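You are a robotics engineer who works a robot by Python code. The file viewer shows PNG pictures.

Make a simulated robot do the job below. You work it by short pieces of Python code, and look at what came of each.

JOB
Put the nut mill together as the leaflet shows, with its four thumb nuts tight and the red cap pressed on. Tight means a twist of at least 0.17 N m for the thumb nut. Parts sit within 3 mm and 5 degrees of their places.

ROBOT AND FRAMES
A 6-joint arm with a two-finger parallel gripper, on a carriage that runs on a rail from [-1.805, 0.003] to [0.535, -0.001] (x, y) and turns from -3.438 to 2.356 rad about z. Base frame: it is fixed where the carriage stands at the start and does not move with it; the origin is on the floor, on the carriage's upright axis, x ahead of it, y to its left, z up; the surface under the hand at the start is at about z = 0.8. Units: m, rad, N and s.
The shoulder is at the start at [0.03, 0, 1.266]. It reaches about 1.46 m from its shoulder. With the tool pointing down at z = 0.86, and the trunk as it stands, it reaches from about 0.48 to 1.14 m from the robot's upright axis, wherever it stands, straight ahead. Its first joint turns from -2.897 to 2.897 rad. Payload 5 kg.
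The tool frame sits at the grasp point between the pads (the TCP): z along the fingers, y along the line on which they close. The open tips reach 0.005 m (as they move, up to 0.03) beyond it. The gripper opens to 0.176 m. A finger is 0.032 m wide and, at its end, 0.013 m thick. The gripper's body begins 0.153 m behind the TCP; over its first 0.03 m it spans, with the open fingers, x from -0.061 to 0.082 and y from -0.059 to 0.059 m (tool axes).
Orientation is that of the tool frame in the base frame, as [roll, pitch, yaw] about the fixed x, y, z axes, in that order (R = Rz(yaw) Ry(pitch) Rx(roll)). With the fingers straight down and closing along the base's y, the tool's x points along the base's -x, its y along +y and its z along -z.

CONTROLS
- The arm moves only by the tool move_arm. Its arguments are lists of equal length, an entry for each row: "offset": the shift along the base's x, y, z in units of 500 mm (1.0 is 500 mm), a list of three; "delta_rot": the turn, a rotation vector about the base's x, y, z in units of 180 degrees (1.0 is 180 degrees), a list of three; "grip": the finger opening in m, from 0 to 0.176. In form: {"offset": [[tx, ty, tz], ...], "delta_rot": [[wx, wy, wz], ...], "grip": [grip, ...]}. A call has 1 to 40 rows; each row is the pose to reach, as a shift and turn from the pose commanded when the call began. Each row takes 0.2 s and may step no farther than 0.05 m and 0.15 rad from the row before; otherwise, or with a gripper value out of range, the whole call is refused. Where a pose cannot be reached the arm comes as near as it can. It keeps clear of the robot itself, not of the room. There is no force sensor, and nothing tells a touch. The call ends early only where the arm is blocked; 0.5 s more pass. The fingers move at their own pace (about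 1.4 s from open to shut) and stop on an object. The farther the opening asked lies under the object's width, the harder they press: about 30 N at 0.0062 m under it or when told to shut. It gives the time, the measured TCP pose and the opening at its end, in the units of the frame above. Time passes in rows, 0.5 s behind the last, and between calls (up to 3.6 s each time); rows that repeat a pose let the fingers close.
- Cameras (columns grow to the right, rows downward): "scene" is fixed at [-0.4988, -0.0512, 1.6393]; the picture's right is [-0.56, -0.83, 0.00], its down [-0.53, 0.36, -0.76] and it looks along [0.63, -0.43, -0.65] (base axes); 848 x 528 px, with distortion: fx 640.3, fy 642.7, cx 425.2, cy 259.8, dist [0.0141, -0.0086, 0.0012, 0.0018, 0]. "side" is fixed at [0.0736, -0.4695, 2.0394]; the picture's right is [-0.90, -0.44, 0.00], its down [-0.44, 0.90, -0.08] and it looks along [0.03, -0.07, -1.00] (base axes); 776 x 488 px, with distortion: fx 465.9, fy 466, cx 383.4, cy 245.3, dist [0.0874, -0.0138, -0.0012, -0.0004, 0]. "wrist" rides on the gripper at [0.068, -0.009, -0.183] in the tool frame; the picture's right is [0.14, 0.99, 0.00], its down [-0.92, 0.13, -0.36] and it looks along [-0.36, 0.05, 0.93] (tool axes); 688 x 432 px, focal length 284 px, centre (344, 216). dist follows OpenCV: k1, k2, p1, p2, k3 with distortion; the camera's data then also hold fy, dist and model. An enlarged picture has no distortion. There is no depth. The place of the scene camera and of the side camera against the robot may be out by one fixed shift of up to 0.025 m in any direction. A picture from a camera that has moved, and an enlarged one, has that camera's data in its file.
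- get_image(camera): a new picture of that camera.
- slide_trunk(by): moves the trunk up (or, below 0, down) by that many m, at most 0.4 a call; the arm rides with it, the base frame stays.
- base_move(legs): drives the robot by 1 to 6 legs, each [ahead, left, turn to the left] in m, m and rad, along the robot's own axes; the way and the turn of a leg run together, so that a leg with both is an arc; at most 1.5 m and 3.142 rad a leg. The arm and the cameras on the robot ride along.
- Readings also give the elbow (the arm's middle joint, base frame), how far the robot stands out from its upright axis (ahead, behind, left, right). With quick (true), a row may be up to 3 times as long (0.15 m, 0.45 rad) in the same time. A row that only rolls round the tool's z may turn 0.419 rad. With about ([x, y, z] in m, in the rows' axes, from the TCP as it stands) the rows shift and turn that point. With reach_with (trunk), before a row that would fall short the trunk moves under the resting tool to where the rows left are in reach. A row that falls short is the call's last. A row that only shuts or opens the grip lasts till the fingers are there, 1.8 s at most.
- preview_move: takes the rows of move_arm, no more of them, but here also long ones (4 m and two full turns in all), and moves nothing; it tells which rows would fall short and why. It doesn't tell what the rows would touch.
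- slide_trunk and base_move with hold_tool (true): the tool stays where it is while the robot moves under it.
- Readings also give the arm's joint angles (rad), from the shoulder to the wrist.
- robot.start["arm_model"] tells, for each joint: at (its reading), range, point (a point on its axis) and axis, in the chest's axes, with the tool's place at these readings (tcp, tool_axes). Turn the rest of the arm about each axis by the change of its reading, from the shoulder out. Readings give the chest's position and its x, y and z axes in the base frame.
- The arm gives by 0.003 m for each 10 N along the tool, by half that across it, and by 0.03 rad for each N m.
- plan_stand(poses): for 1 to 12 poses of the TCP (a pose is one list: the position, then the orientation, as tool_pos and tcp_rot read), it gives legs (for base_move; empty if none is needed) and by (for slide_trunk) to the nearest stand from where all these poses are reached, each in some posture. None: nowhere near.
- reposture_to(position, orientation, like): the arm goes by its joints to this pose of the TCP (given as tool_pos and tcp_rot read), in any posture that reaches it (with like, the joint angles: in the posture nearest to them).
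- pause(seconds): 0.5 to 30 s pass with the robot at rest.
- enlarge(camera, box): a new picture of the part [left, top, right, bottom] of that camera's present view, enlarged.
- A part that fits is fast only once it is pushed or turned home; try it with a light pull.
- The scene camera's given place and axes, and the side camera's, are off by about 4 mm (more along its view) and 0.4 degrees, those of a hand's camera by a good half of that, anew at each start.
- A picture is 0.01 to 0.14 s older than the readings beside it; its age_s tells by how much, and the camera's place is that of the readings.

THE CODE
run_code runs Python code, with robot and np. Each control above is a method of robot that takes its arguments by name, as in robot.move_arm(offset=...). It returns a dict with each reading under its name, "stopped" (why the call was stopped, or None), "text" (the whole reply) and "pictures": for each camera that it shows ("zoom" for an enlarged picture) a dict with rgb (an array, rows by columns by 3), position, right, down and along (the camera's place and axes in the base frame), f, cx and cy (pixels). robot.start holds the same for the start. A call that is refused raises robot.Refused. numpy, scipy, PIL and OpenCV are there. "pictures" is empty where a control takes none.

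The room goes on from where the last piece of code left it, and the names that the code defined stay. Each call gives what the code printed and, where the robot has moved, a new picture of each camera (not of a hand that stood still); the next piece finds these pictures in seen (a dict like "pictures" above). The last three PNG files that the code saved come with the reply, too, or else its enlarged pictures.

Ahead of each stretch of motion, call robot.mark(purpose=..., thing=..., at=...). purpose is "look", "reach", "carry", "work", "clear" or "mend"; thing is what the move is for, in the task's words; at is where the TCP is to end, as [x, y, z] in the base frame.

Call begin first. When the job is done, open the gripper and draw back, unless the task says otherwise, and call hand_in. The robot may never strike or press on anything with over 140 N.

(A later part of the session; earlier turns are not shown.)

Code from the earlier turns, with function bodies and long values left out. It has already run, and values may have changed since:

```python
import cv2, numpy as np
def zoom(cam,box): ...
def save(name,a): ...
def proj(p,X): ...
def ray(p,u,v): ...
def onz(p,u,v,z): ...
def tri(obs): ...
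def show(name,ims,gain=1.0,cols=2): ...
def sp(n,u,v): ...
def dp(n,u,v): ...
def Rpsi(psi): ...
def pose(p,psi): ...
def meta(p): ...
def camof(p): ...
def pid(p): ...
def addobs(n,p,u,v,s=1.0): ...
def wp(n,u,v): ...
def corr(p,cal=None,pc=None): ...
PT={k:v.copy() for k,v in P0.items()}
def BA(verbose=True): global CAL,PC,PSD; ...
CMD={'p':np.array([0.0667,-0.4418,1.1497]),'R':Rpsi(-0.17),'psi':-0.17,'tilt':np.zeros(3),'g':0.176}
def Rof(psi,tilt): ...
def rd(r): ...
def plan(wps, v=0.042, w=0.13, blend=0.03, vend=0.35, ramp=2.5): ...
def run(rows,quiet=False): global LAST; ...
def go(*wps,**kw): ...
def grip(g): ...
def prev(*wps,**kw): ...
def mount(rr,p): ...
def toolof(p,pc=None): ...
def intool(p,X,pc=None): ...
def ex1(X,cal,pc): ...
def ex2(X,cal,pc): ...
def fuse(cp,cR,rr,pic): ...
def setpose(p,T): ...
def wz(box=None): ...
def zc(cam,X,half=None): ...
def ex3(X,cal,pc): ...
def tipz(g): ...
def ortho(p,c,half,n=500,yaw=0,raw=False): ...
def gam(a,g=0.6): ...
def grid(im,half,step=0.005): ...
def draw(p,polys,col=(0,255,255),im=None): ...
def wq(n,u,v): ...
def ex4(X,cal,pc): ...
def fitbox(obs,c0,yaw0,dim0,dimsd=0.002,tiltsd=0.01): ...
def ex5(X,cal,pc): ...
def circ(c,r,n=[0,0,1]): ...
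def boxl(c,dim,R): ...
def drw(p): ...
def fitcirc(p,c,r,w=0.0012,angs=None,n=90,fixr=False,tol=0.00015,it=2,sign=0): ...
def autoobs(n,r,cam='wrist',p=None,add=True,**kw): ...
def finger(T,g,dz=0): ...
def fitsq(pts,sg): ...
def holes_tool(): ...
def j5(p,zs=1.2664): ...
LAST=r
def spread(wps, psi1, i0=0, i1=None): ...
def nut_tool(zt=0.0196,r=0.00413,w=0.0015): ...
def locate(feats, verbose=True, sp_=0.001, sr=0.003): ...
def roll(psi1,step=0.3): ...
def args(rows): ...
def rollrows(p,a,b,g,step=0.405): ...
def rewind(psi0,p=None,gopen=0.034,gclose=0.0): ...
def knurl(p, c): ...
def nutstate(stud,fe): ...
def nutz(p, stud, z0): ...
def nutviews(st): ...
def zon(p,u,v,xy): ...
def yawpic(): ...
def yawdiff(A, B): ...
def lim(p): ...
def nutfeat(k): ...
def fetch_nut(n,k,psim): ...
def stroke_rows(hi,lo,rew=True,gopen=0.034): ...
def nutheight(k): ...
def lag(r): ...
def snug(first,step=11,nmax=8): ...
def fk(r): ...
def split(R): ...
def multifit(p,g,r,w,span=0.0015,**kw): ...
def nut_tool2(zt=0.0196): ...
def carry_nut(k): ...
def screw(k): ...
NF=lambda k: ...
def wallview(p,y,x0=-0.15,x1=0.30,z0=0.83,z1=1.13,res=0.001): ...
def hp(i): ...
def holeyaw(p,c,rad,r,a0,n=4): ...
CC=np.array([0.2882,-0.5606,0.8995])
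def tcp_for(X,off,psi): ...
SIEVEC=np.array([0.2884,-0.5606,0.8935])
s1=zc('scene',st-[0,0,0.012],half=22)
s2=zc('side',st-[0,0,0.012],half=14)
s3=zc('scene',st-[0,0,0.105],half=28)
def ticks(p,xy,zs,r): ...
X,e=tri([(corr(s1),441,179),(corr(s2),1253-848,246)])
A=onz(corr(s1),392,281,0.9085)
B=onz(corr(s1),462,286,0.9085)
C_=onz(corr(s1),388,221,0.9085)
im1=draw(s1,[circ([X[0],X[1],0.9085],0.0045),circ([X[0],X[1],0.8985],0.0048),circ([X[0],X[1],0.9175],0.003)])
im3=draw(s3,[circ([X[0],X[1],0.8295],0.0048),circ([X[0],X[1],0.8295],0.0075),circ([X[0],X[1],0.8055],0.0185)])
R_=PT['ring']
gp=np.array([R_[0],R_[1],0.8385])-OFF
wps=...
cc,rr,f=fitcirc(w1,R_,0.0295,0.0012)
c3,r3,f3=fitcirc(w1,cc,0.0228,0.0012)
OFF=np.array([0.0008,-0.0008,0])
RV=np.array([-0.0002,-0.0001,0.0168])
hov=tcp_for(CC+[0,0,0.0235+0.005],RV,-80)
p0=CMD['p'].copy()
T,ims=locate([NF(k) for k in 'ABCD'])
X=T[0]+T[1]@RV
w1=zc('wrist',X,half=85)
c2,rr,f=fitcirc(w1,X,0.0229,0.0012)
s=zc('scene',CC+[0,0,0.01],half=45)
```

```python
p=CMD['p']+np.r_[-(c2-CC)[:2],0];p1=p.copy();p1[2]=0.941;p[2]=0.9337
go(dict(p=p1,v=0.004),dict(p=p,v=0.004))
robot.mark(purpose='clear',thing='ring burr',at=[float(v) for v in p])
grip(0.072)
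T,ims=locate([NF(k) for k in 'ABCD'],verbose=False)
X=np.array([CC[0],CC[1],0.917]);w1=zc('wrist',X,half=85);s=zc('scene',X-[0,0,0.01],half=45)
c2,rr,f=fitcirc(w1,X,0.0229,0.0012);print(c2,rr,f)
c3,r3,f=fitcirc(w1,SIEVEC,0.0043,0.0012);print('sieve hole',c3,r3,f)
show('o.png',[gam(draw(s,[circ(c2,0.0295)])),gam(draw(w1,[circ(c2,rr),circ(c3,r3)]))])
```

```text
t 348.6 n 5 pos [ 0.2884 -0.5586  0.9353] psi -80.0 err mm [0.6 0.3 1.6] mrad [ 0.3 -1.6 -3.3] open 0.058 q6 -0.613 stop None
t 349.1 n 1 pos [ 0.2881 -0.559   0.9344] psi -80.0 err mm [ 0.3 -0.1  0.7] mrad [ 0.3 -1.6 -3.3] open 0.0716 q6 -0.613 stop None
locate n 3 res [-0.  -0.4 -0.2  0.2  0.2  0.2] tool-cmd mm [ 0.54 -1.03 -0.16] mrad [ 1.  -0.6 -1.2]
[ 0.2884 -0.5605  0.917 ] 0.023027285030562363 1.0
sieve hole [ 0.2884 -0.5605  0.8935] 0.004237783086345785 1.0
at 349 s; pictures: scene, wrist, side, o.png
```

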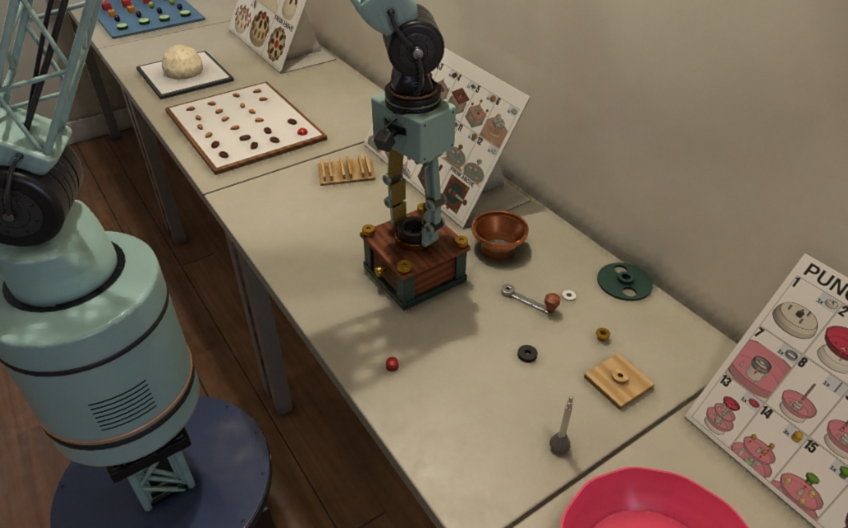

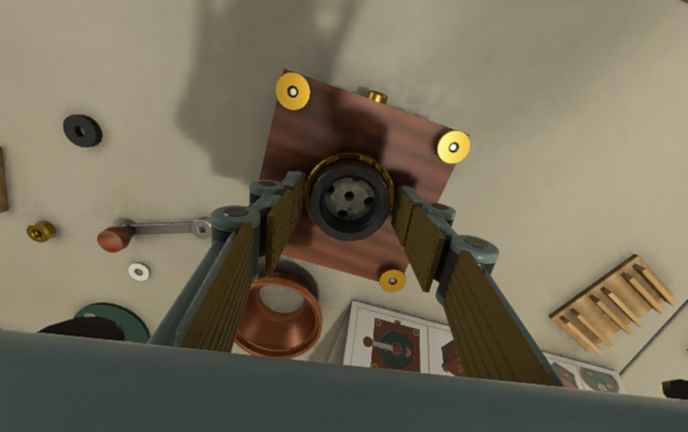

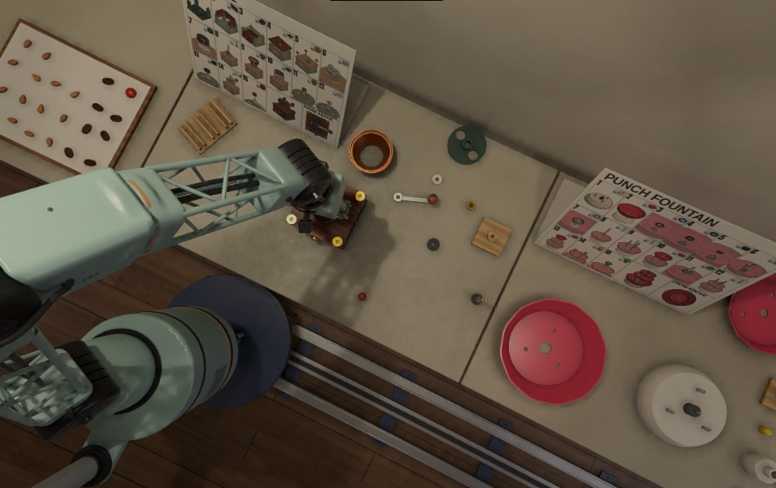

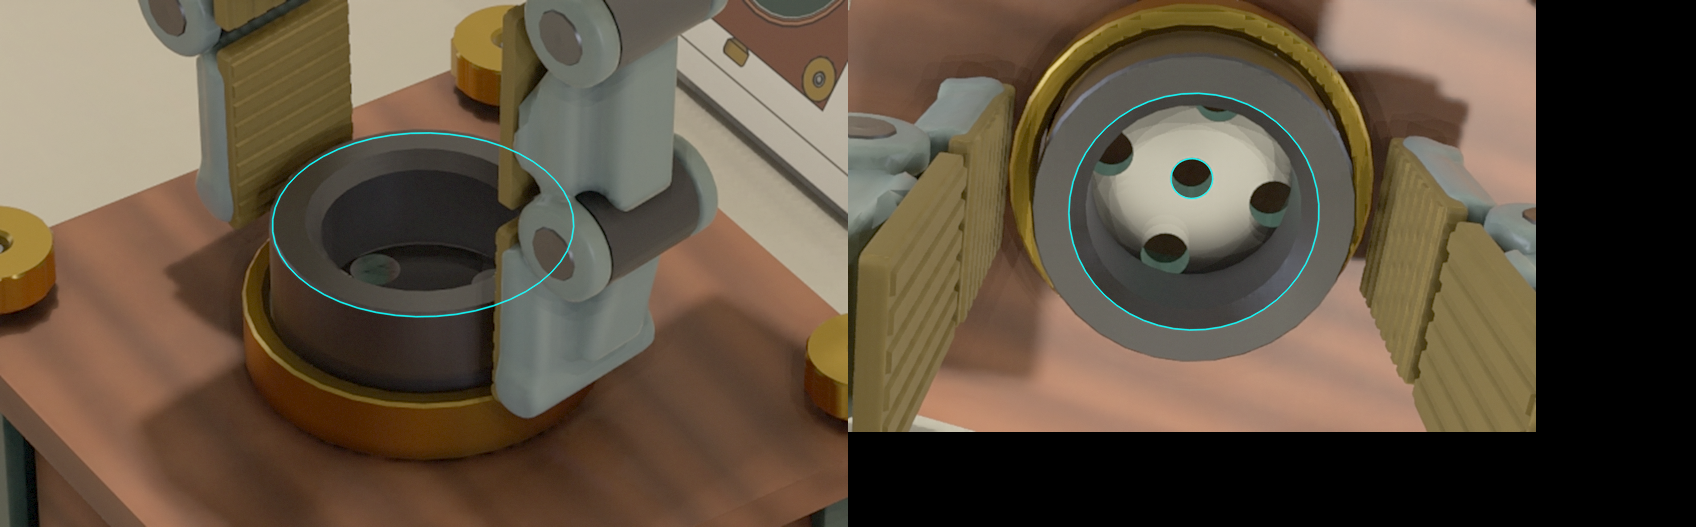

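```python
AX=np.array([0.2884,-0.5605]);RINGF=(np.array([0.2884,-0.5605,0.917]),0.023,0.0012)
st=PT['shafttop'];gp=np.array([st[0],st[1],0.888])-OFF
robot.mark(purpose='reach',thing='shaft with cone burr',at=[float(v) for v in gp])
p0=CMD['p'].copy()
wps=[dict(p=p0+[0,0,0.035],v=0.025),dict(p=[0.20,-0.555,0.985]),dict(p=[gp[0]+0.005,gp[1],0.985],g=0.04),dict(p=gp+[0,0,0.06],v=0.025),dict(p=gp,v=0.02)]
go(*spread(wps,-72,1,3))
T,ims=locate([(PT['wheel'],0.00608,0.001),(PT['washer'],0.0053,0.001),(PT['hub'],0.012,0.001),RINGF])
w1=zc('wrist',st-[0,0,0.012],half=30);w2=zc('wrist',st-[0,0,0.10],half=45)
s=zc('scene',st-[0,0,0.03],half=45)
cc,rr,f=fitcirc(w1,st,0.0018,0.0008);print(cc,rr,f,intool(w1,cc))
show('o.png',[gam(draw(w1,[circ(cc,rr)])),gam(grid(ortho(w1,[cc[0],cc[1],0.9086],0.008,432),0.008,0.002)),gam(w2['rgb']),gam(draw(s,finger(T,0.04)))])
```

```text
t 353.1 n 18 pos [-0.1566 -0.5254  0.89  ] psi -72.0 err mm [ 0.7 -1.2  2. ] mrad [-0.5 -5.   4. ] open 0.0403 q6 -1.255 stop None
  feat [ 0.0061 -0.6046  0.8077] d [0.47 0.16] r 6.26 inl 0.51 False
locate n 0 res [] tool-cmd mm [ 0.52 -1.14  0.73] mrad [-0.3 -2.7  1.8]
[-0.156  -0.5256  0.9189] 0.0021466995132645513 0.8888888888888888 [-0.0005  0.0007 -0.0302]
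at 353 s; pictures: scene, wrist, side, o.png
```

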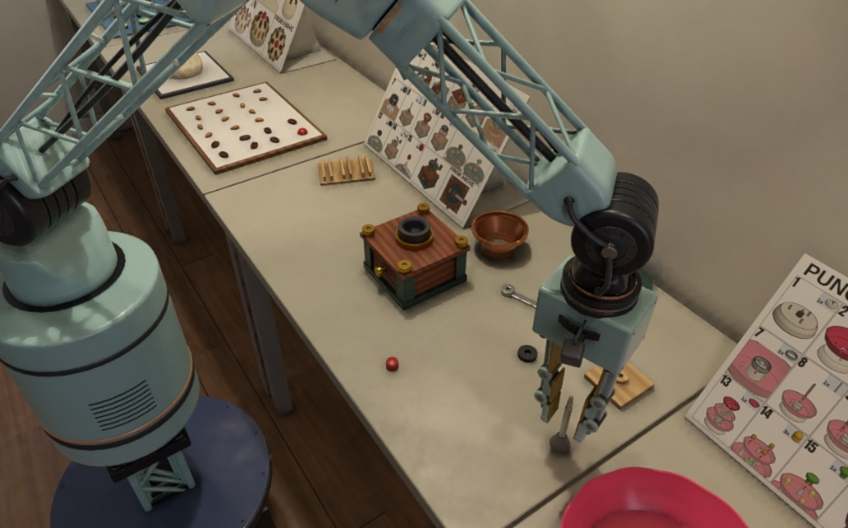

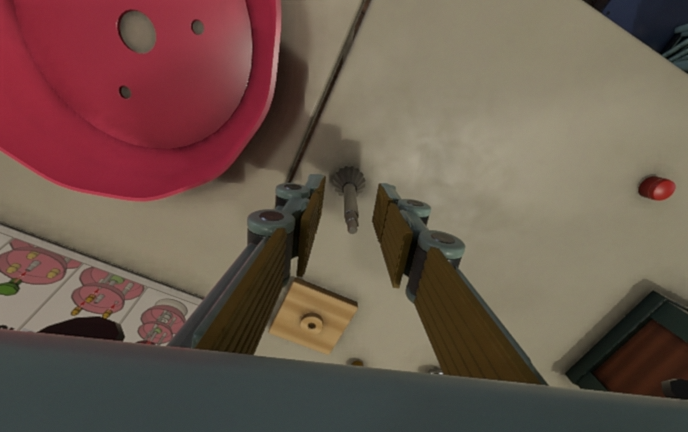

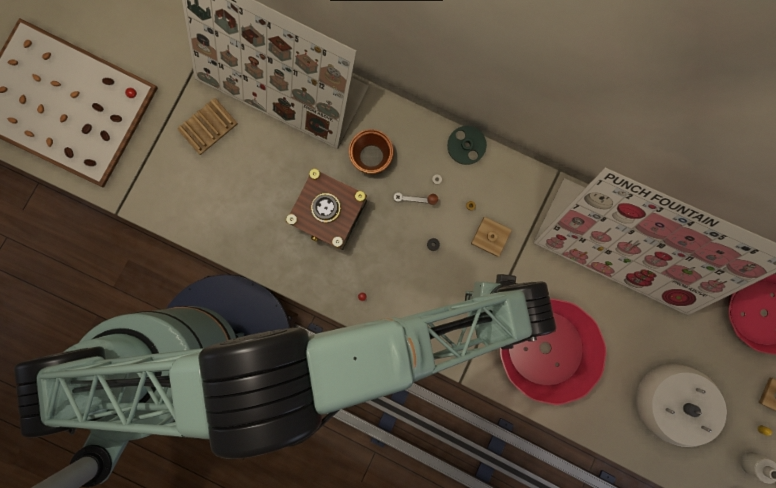

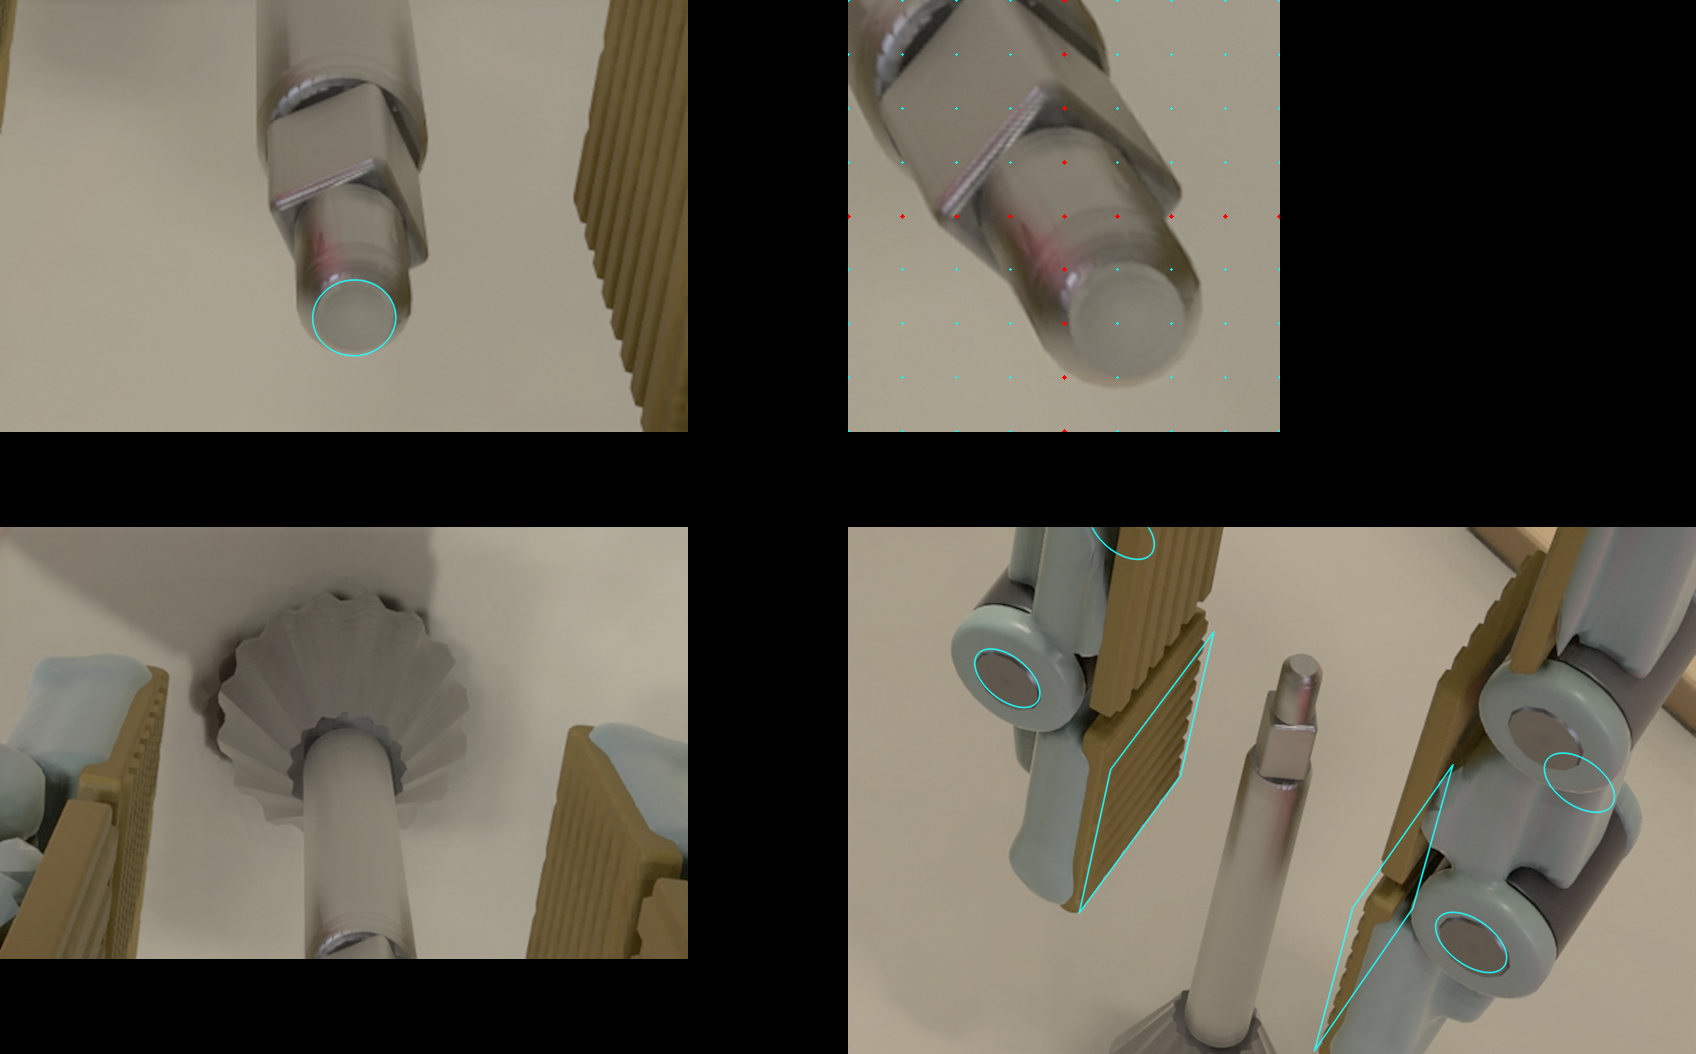

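```python
W_pre=w1;T_pre=T
d=Rpsi(-72).apply([-0.0003,0.0007,0])
go(dict(p=CMD['p']+d,g=0.016))
grip(0.0)
T=toolof(wz());print(T[0],LAST['opening'])
w1=zc('wrist',st-[0,0,0.012],half=30);w2=zc('wrist',st-[0,0,0.10],half=45)
s=zc('scene',st-[0,0,0.06],half=60)
cc,rr,f=fitcirc(w1,st,0.00215,0.0008);print(cc,rr,f,intool(w1,cc))
show('o.png',[gam(draw(w1,[circ(cc,rr)])),gam(grid(ortho(w1,[cc[0],cc[1],0.9086],0.008,432),0.008,0.002)),gam(w2['rgb']),gam(draw(s,[circ([st[0],st[1],0.805],0.016)]))])
```

```text
t 354.5 n 3 pos [-0.1556 -0.5246  0.8886] psi -72.0 err mm [ 0.9 -0.3  0.6] mrad [-1.1 -3.1  4. ] open 0.0157 q6 -1.253 stop None
t 355.3 n 1 pos [-0.1556 -0.5246  0.8886] psi -72.0 err mm [ 0.9 -0.3  0.6] mrad [-0.5 -5.   4. ] open 0.0099 q6 -1.253 stop None
[-0.156  -0.5252  0.8881] 0.0099
[-0.1559 -0.5244  0.9189] 0.0020235769325849164 0.9 [ 0.0007  0.0004 -0.0308]
at 355 s; pictures: scene, wrist, side, o.png
```

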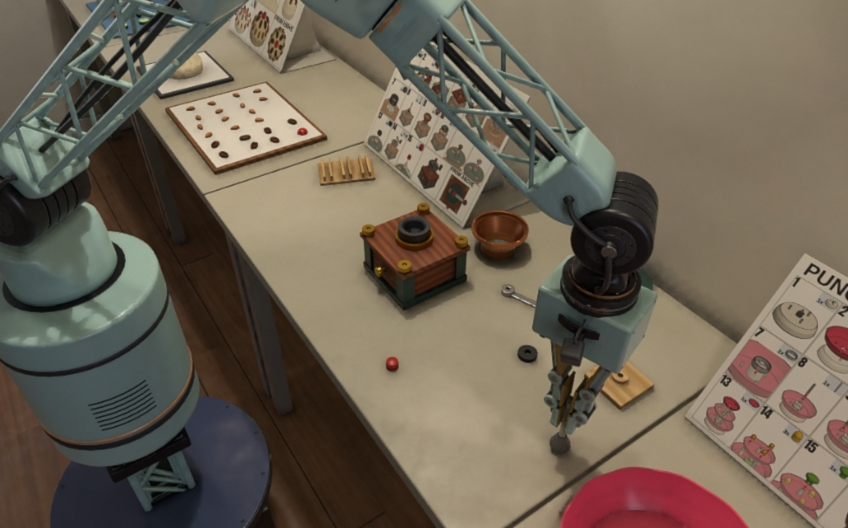

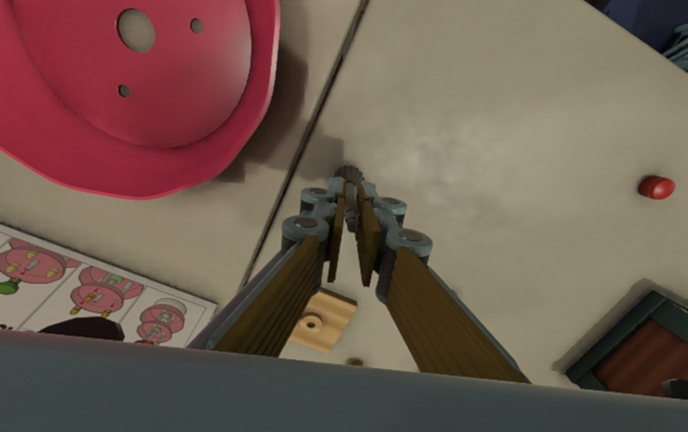

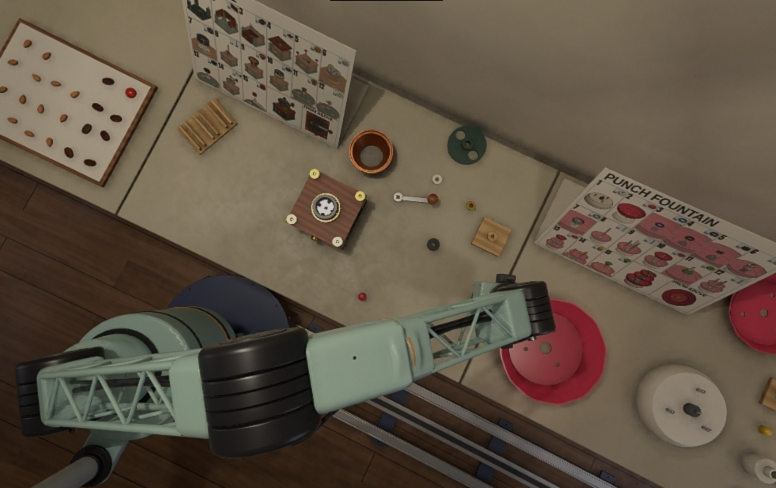

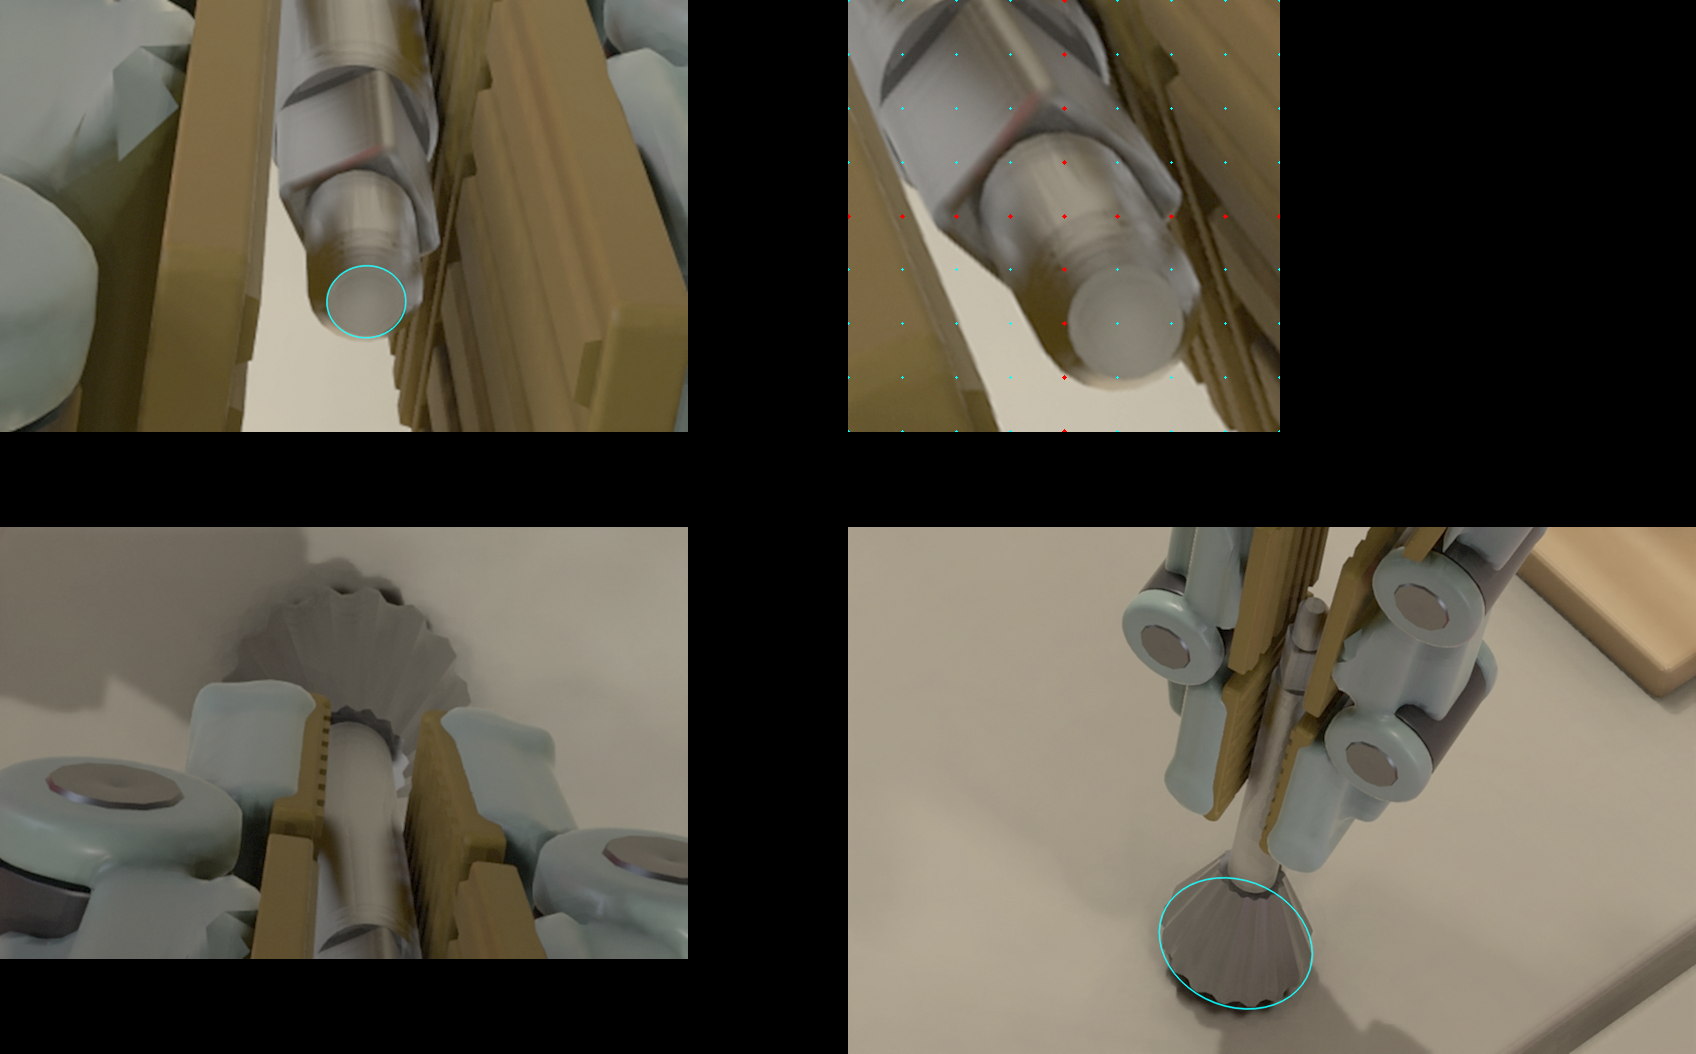

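```python
cb=np.array([st[0],st[1],0.805])
sc=zc('scene',cb,half=30);wc=zc('wrist',cb,half=30)
def cone_ims(c):
    return [gam(grid(ortho(p,c,0.02,600),0.02,0.004),0.5) for p in(sc,wc)]
ims=cone_ims(cb)
for im in ims: cv2.circle(im,(300,300),int(0.016/0.04*599),(0,255,0),1)
show('o.png',ims+[gam(grid(ortho(s3,cb,0.02,600),0.02,0.004),0.5)],cols=3)
```

```text
at 355 s; pictures: o.png
```

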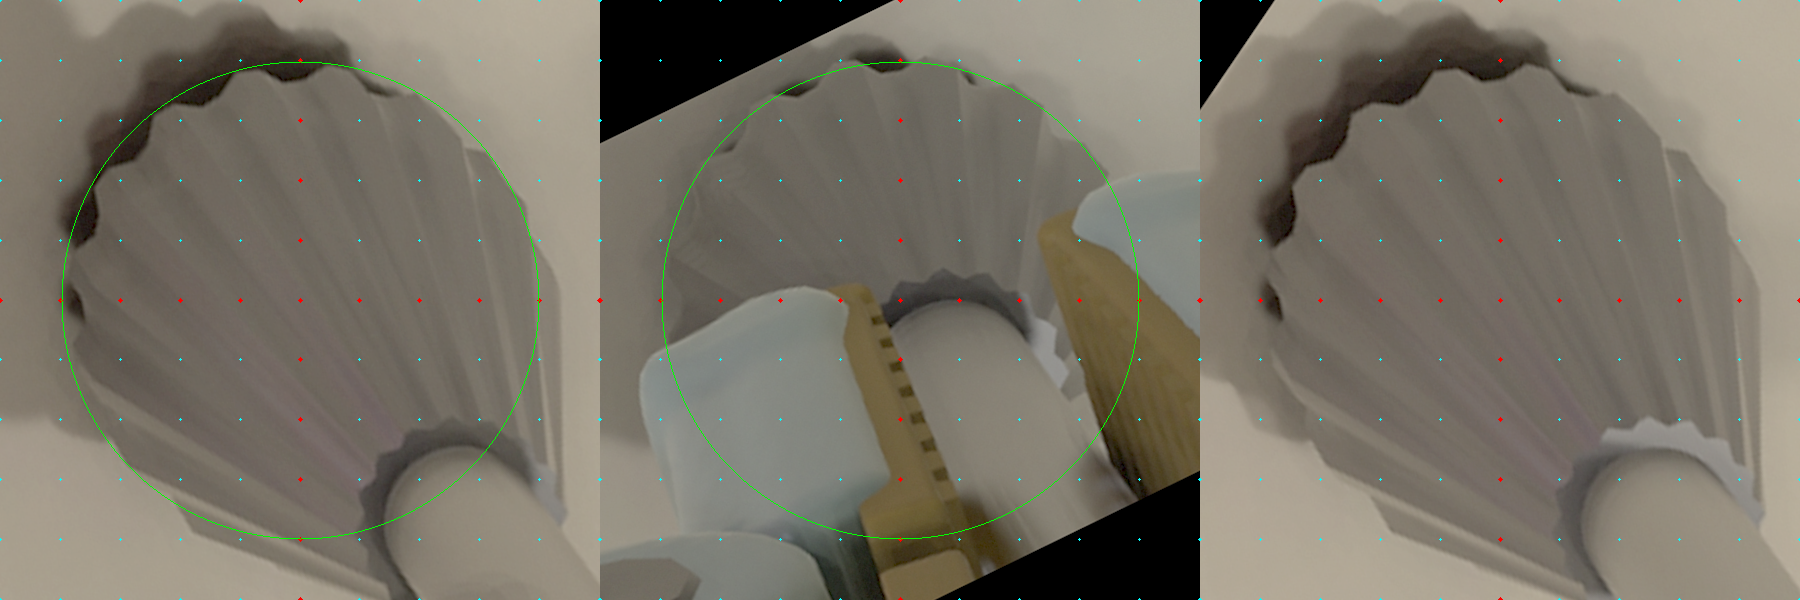

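```python
SB=intool(wc,[-0.1566,-0.5249,0.8053]);ST=intool(w1,cc);print(SB,ST)
psi=-72+38.4
hov=tcp_for([AX[0],AX[1],0.921],np.array([SB[0],0,SB[2]]),psi);print(hov)
robot.mark(purpose='carry',thing='shaft with cone burr',at=[float(hov[0]),float(hov[1]),0.9765])
p0=CMD['p'].copy()
wps=[dict(p=p0+[0,0,0.015],v=0.015),dict(p=[-0.08,-0.53,0.99],v=0.033),dict(p=[0.10,-0.545,1.035],v=0.035),dict(p=[hov[0]-0.01,hov[1],1.033],v=0.033),dict(p=hov,v=0.012)]
go(*spread(wps,psi,1,4))
T,ims=locate([NF(k) for k in 'ABCD'])
cb=T[0]+T[1]@SB;ct=T[0]+T[1]@ST;print(cb,ct)
sc=zc('scene',cb,half=30);wc=zc('wrist',cb,half=30);w1=zc('wrist',ct-[0,0,0.012],half=30)
c0=np.array([AX[0],AX[1],cb[2]]);ims=cone_ims(c0)
for im in ims: cv2.circle(im,(300,300),int(0.016/0.04*599),(0,255,0),1)
cc,rr,f=fitcirc(w1,ct,0.00205,0.0008);print(cc,rr,f,intool(w1,cc))
show('o.png',ims+[gam(grid(ortho(w1,cc-[0,0,0.0103],0.008,600),0.008,0.002))],cols=3)
```

```text
[ 0.0006 -0.0007  0.0828] [ 0.0007  0.0004 -0.0308]
[ 0.2881 -0.56    1.0038]
t 359.6 n 20 pos [ 0.2888 -0.5609  1.0053] psi -33.6 err mm [ 0.7 -0.9  1.5] mrad [ 3.3 -3.4 -2.2] open 0.0099 q6 -1.426 stop None
  feat [ 0.3507 -0.6236  0.8988] d [-0.13 -0.39] r 11.12 inl 0.49 False
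  feat [ 0.2256 -0.6233  0.8988] d [-0.69 -0.07] r 11.97 inl 0.76 True
  feat [ 0.2259 -0.4982  0.8988] d [-0.49  0.34] r 11.98 inl 1.0 True
  feat [ 0.3511 -0.4985  0.8988] d [-0.43  0.19] r 11.94 inl 0.97 True
locate n 3 res [ 0.5 -0.  -0.5 -0.2 -0.   0.3] tool-cmd mm [ 1.19 -1.25  0.33] mrad [ 2.3 -3.6 -0.9]
[ 0.2887 -0.5613  0.9213] [ 0.2888 -0.5606  1.0349]
[ 0.2888 -0.5606  1.0349] 0.002030148824750704 0.8444444444444444 [ 0.0007  0.0004 -0.0308]
at 360 s; pictures: scene, wrist, side, o.png
```

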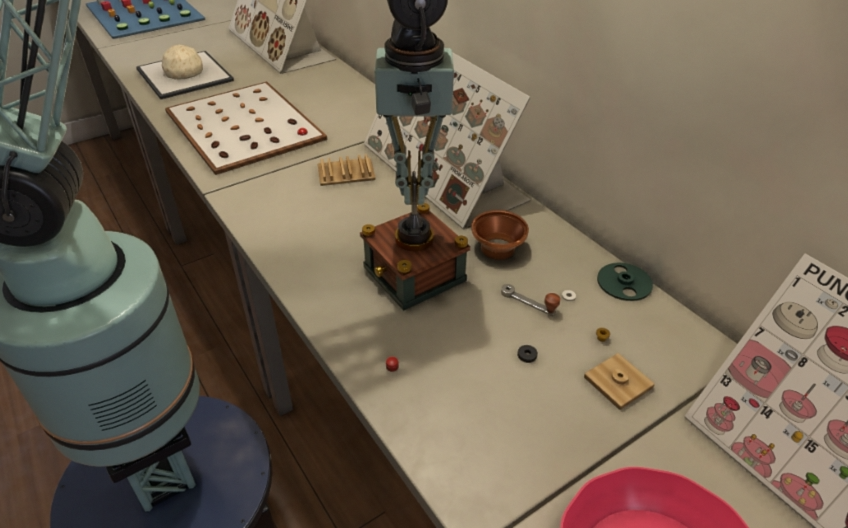

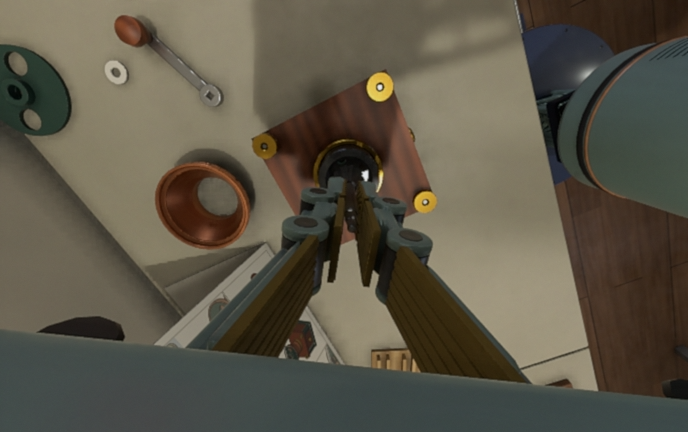

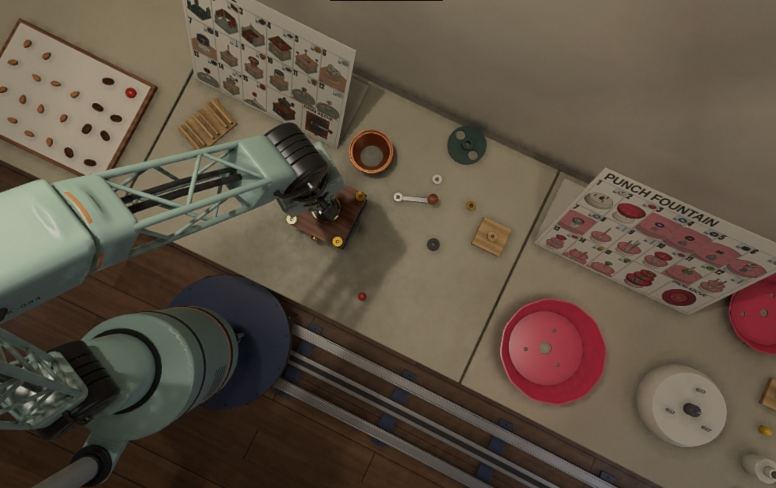

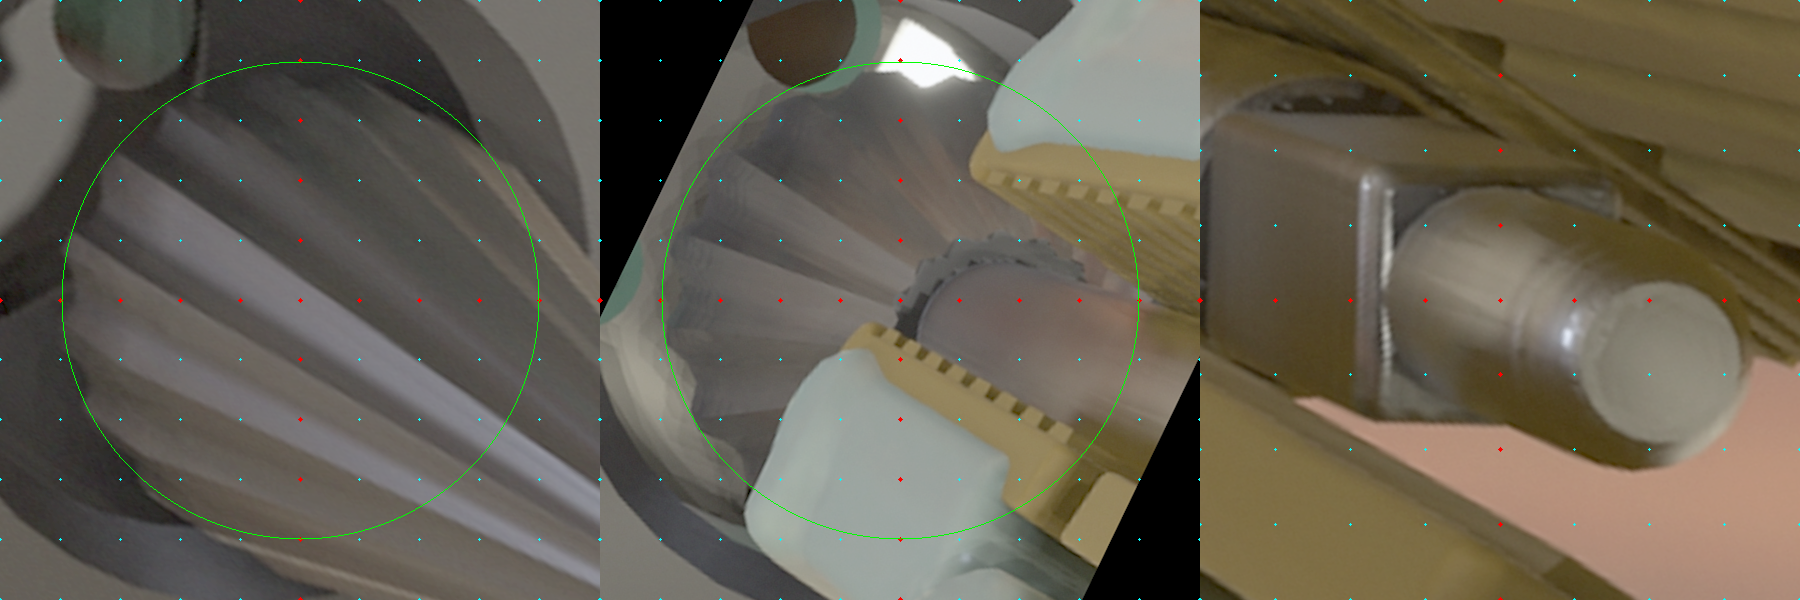

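```python
p=CMD['p']+[-0.0003,0.0007,0];p1=p.copy();p1[2]=0.987;p[2]=0.9764
go(dict(p=p1,v=0.008),dict(p=p,v=0.003))
T,ims=locate([NF(k) for k in 'ABCD'],verbose=False)
cb=T[0]+T[1]@SB;ct=T[0]+T[1]@ST;print(cb,ct)
sc=zc('scene',ct-[0,0,0.06],half=60);wc=zc('wrist',cb,half=30);w1=zc('wrist',ct-[0,0,0.012],half=30)
c0=np.array([AX[0],AX[1],0.8935]);im=gam(grid(ortho(wc,c0,0.02,527),0.02,0.004),0.4);cv2.circle(im,(263,263),int(0.016/0.04*526),(0,255,0),1)
cc,rr,f=fitcirc(w1,ct,0.00205,0.0008);print(cc,rr,f,intool(w1,cc))
show('o.png',[gam(draw(sc,[circ(ct,0.002),circ(cb+[0,0,0.0245],0.0062)])),im])
```

```text
t 361.4 n 8 pos [ 0.2897 -0.5599  0.9779] psi -33.6 err mm [ 1.9 -0.6  1.5] mrad [-2.2 -2.2 -2.2] open 0.0099 q6 -1.426 stop None
locate n 3 res [ 0.2  0.1 -0.3 -0.3 -0.   0.2] tool-cmd mm [ 1.06 -1.52  0.78] mrad [-2.  -1.6 -0.9]
[ 0.2881 -0.5613  0.8944] [ 0.2885 -0.56    1.0079]
[ 0.2881 -0.5601  1.0079] 0.0020591616563700203 0.8666666666666667 [ 0.001   0.0002 -0.0308]
at 361 s; pictures: scene, wrist, side, o.png
```

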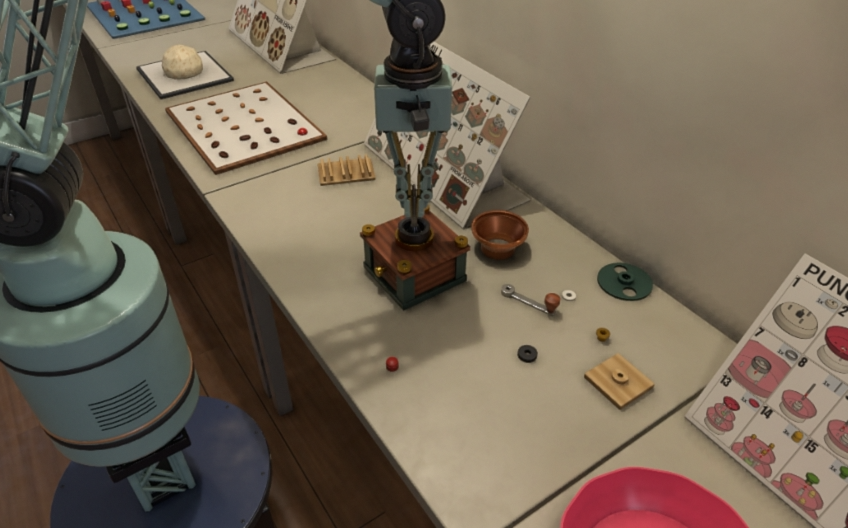

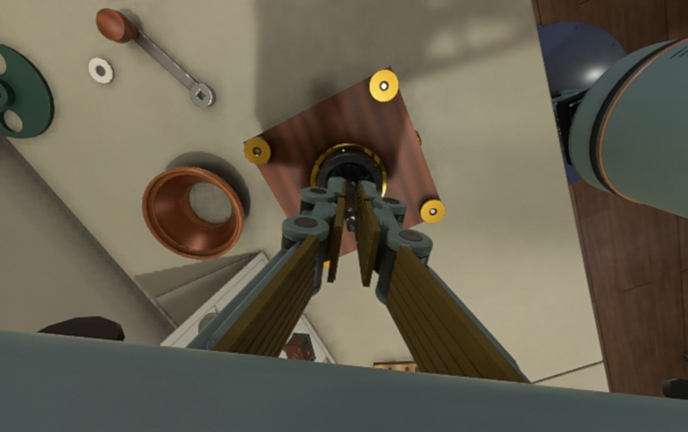

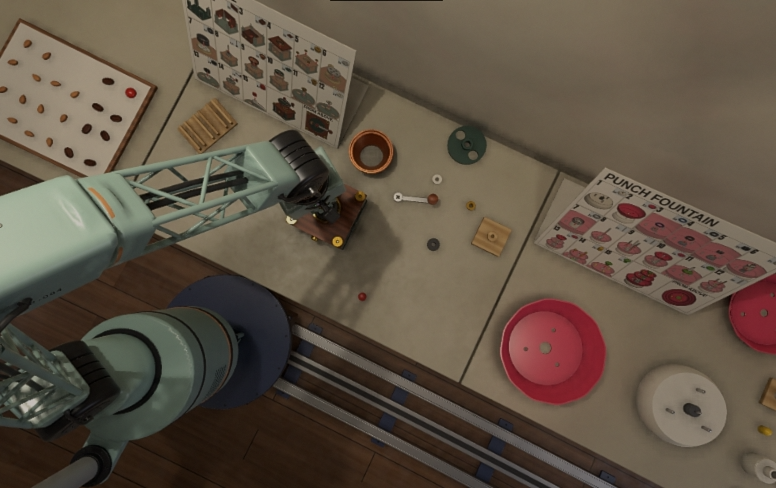

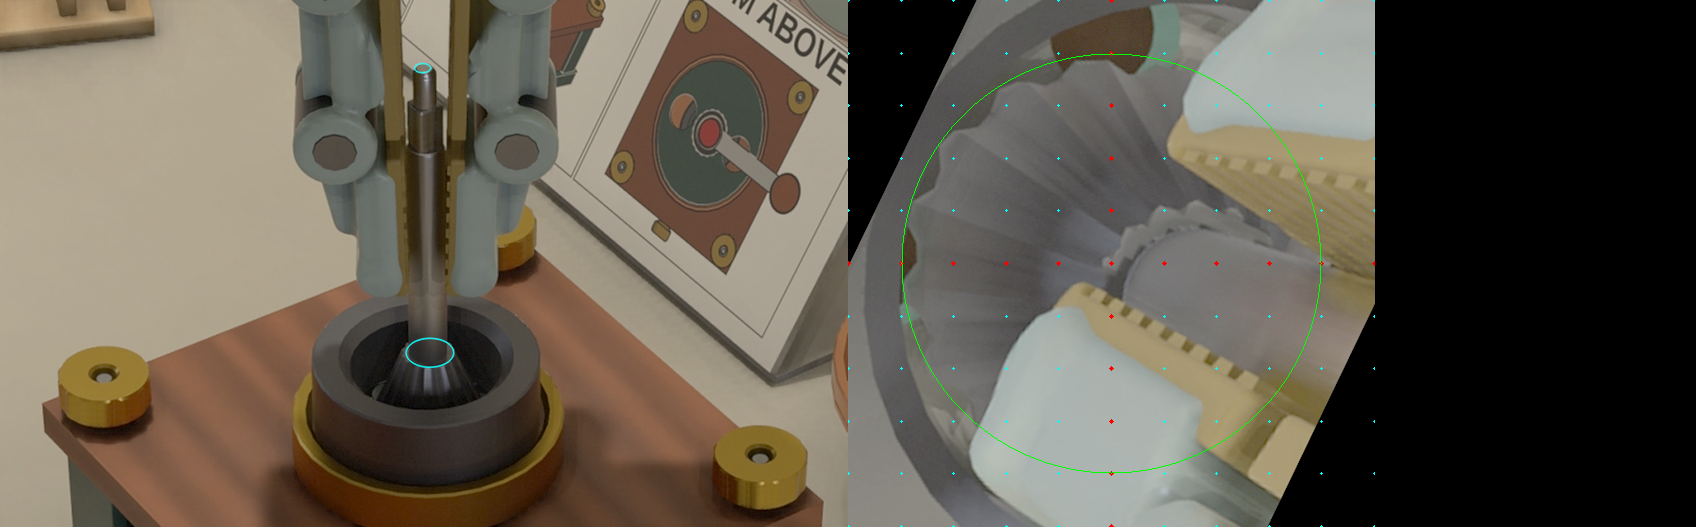

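```python
robot.mark(purpose='clear',thing='shaft with cone burr',at=[float(v) for v in CMD['p']])
grip(0.04)
T,ims=locate([NF(k) for k in 'ABCD'],verbose=False)
ct=np.array([AX[0],AX[1],1.0076])
sc=zc('scene',ct-[0,0,0.012],half=22);wc=zc('wrist',cb,half=30);w1=zc('wrist',ct-[0,0,0.012],half=30)
im=gam(grid(ortho(wc,c0,0.02,527),0.02,0.004),0.4);cv2.circle(im,(263,263),int(0.016/0.04*526),(0,255,0),1)
cc,rr,f=fitcirc(w1,ct,0.00205,0.0010);print(cc,rr,f)
show('o.png',[gam(draw(sc,[circ(cc,0.002)])),im,gam(draw(w1,[circ(cc,rr)])),gam(grid(ortho(w1,cc-[0,0,0.0103],0.008,527),0.008,0.002))])
hs=zc('side',PT['hopper'],half=40);hc=zc('scene',PT['hopper']-[0,0,0.02],half=55)
for p_ in(hs,hc):
    for r_ in(0.0565,0.0525): print(fitcirc(p_,PT['hopper'],r_,0.002,it=3))
show('o2.png',[gam(hs['rgb']),gam(hc['rgb'])])
```

```text
t 362.1 n 1 pos [ 0.2891 -0.5598  0.9764] psi -33.6 err mm [ 1.3 -0.5  0. ] mrad [-2.2 -2.2 -2.2] open 0.04 q6 -1.426 stop None
locate n 3 res [-0.1 -0.1  0.2  0.2 -0.1 -0.1] tool-cmd mm [ 0.99 -1.51 -0.42] mrad [-1.8 -1.7 -0.6]
[ 0.2881 -0.561   1.0076] 0.0022997284522603806 0.7111111111111111
(array([ 0.2566, -0.7453,  0.8571]), np.float64(0.056087076069343524), np.float64(0.9))
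(array([ 0.2567, -0.7453,  0.8571]), np.float64(0.05359819242976105), np.float64(0.9888888888888889))
(array([ 0.2551, -0.744 ,  0.8571]), np.float64(0.05606033395392593), np.float64(0.8333333333333334))
(array([ 0.2552, -0.7441,  0.8571]), np.float64(0.053625750267751765), np.float64(0.8))
at 362 s; pictures: scene, wrist, side, o.png, o2.png
```

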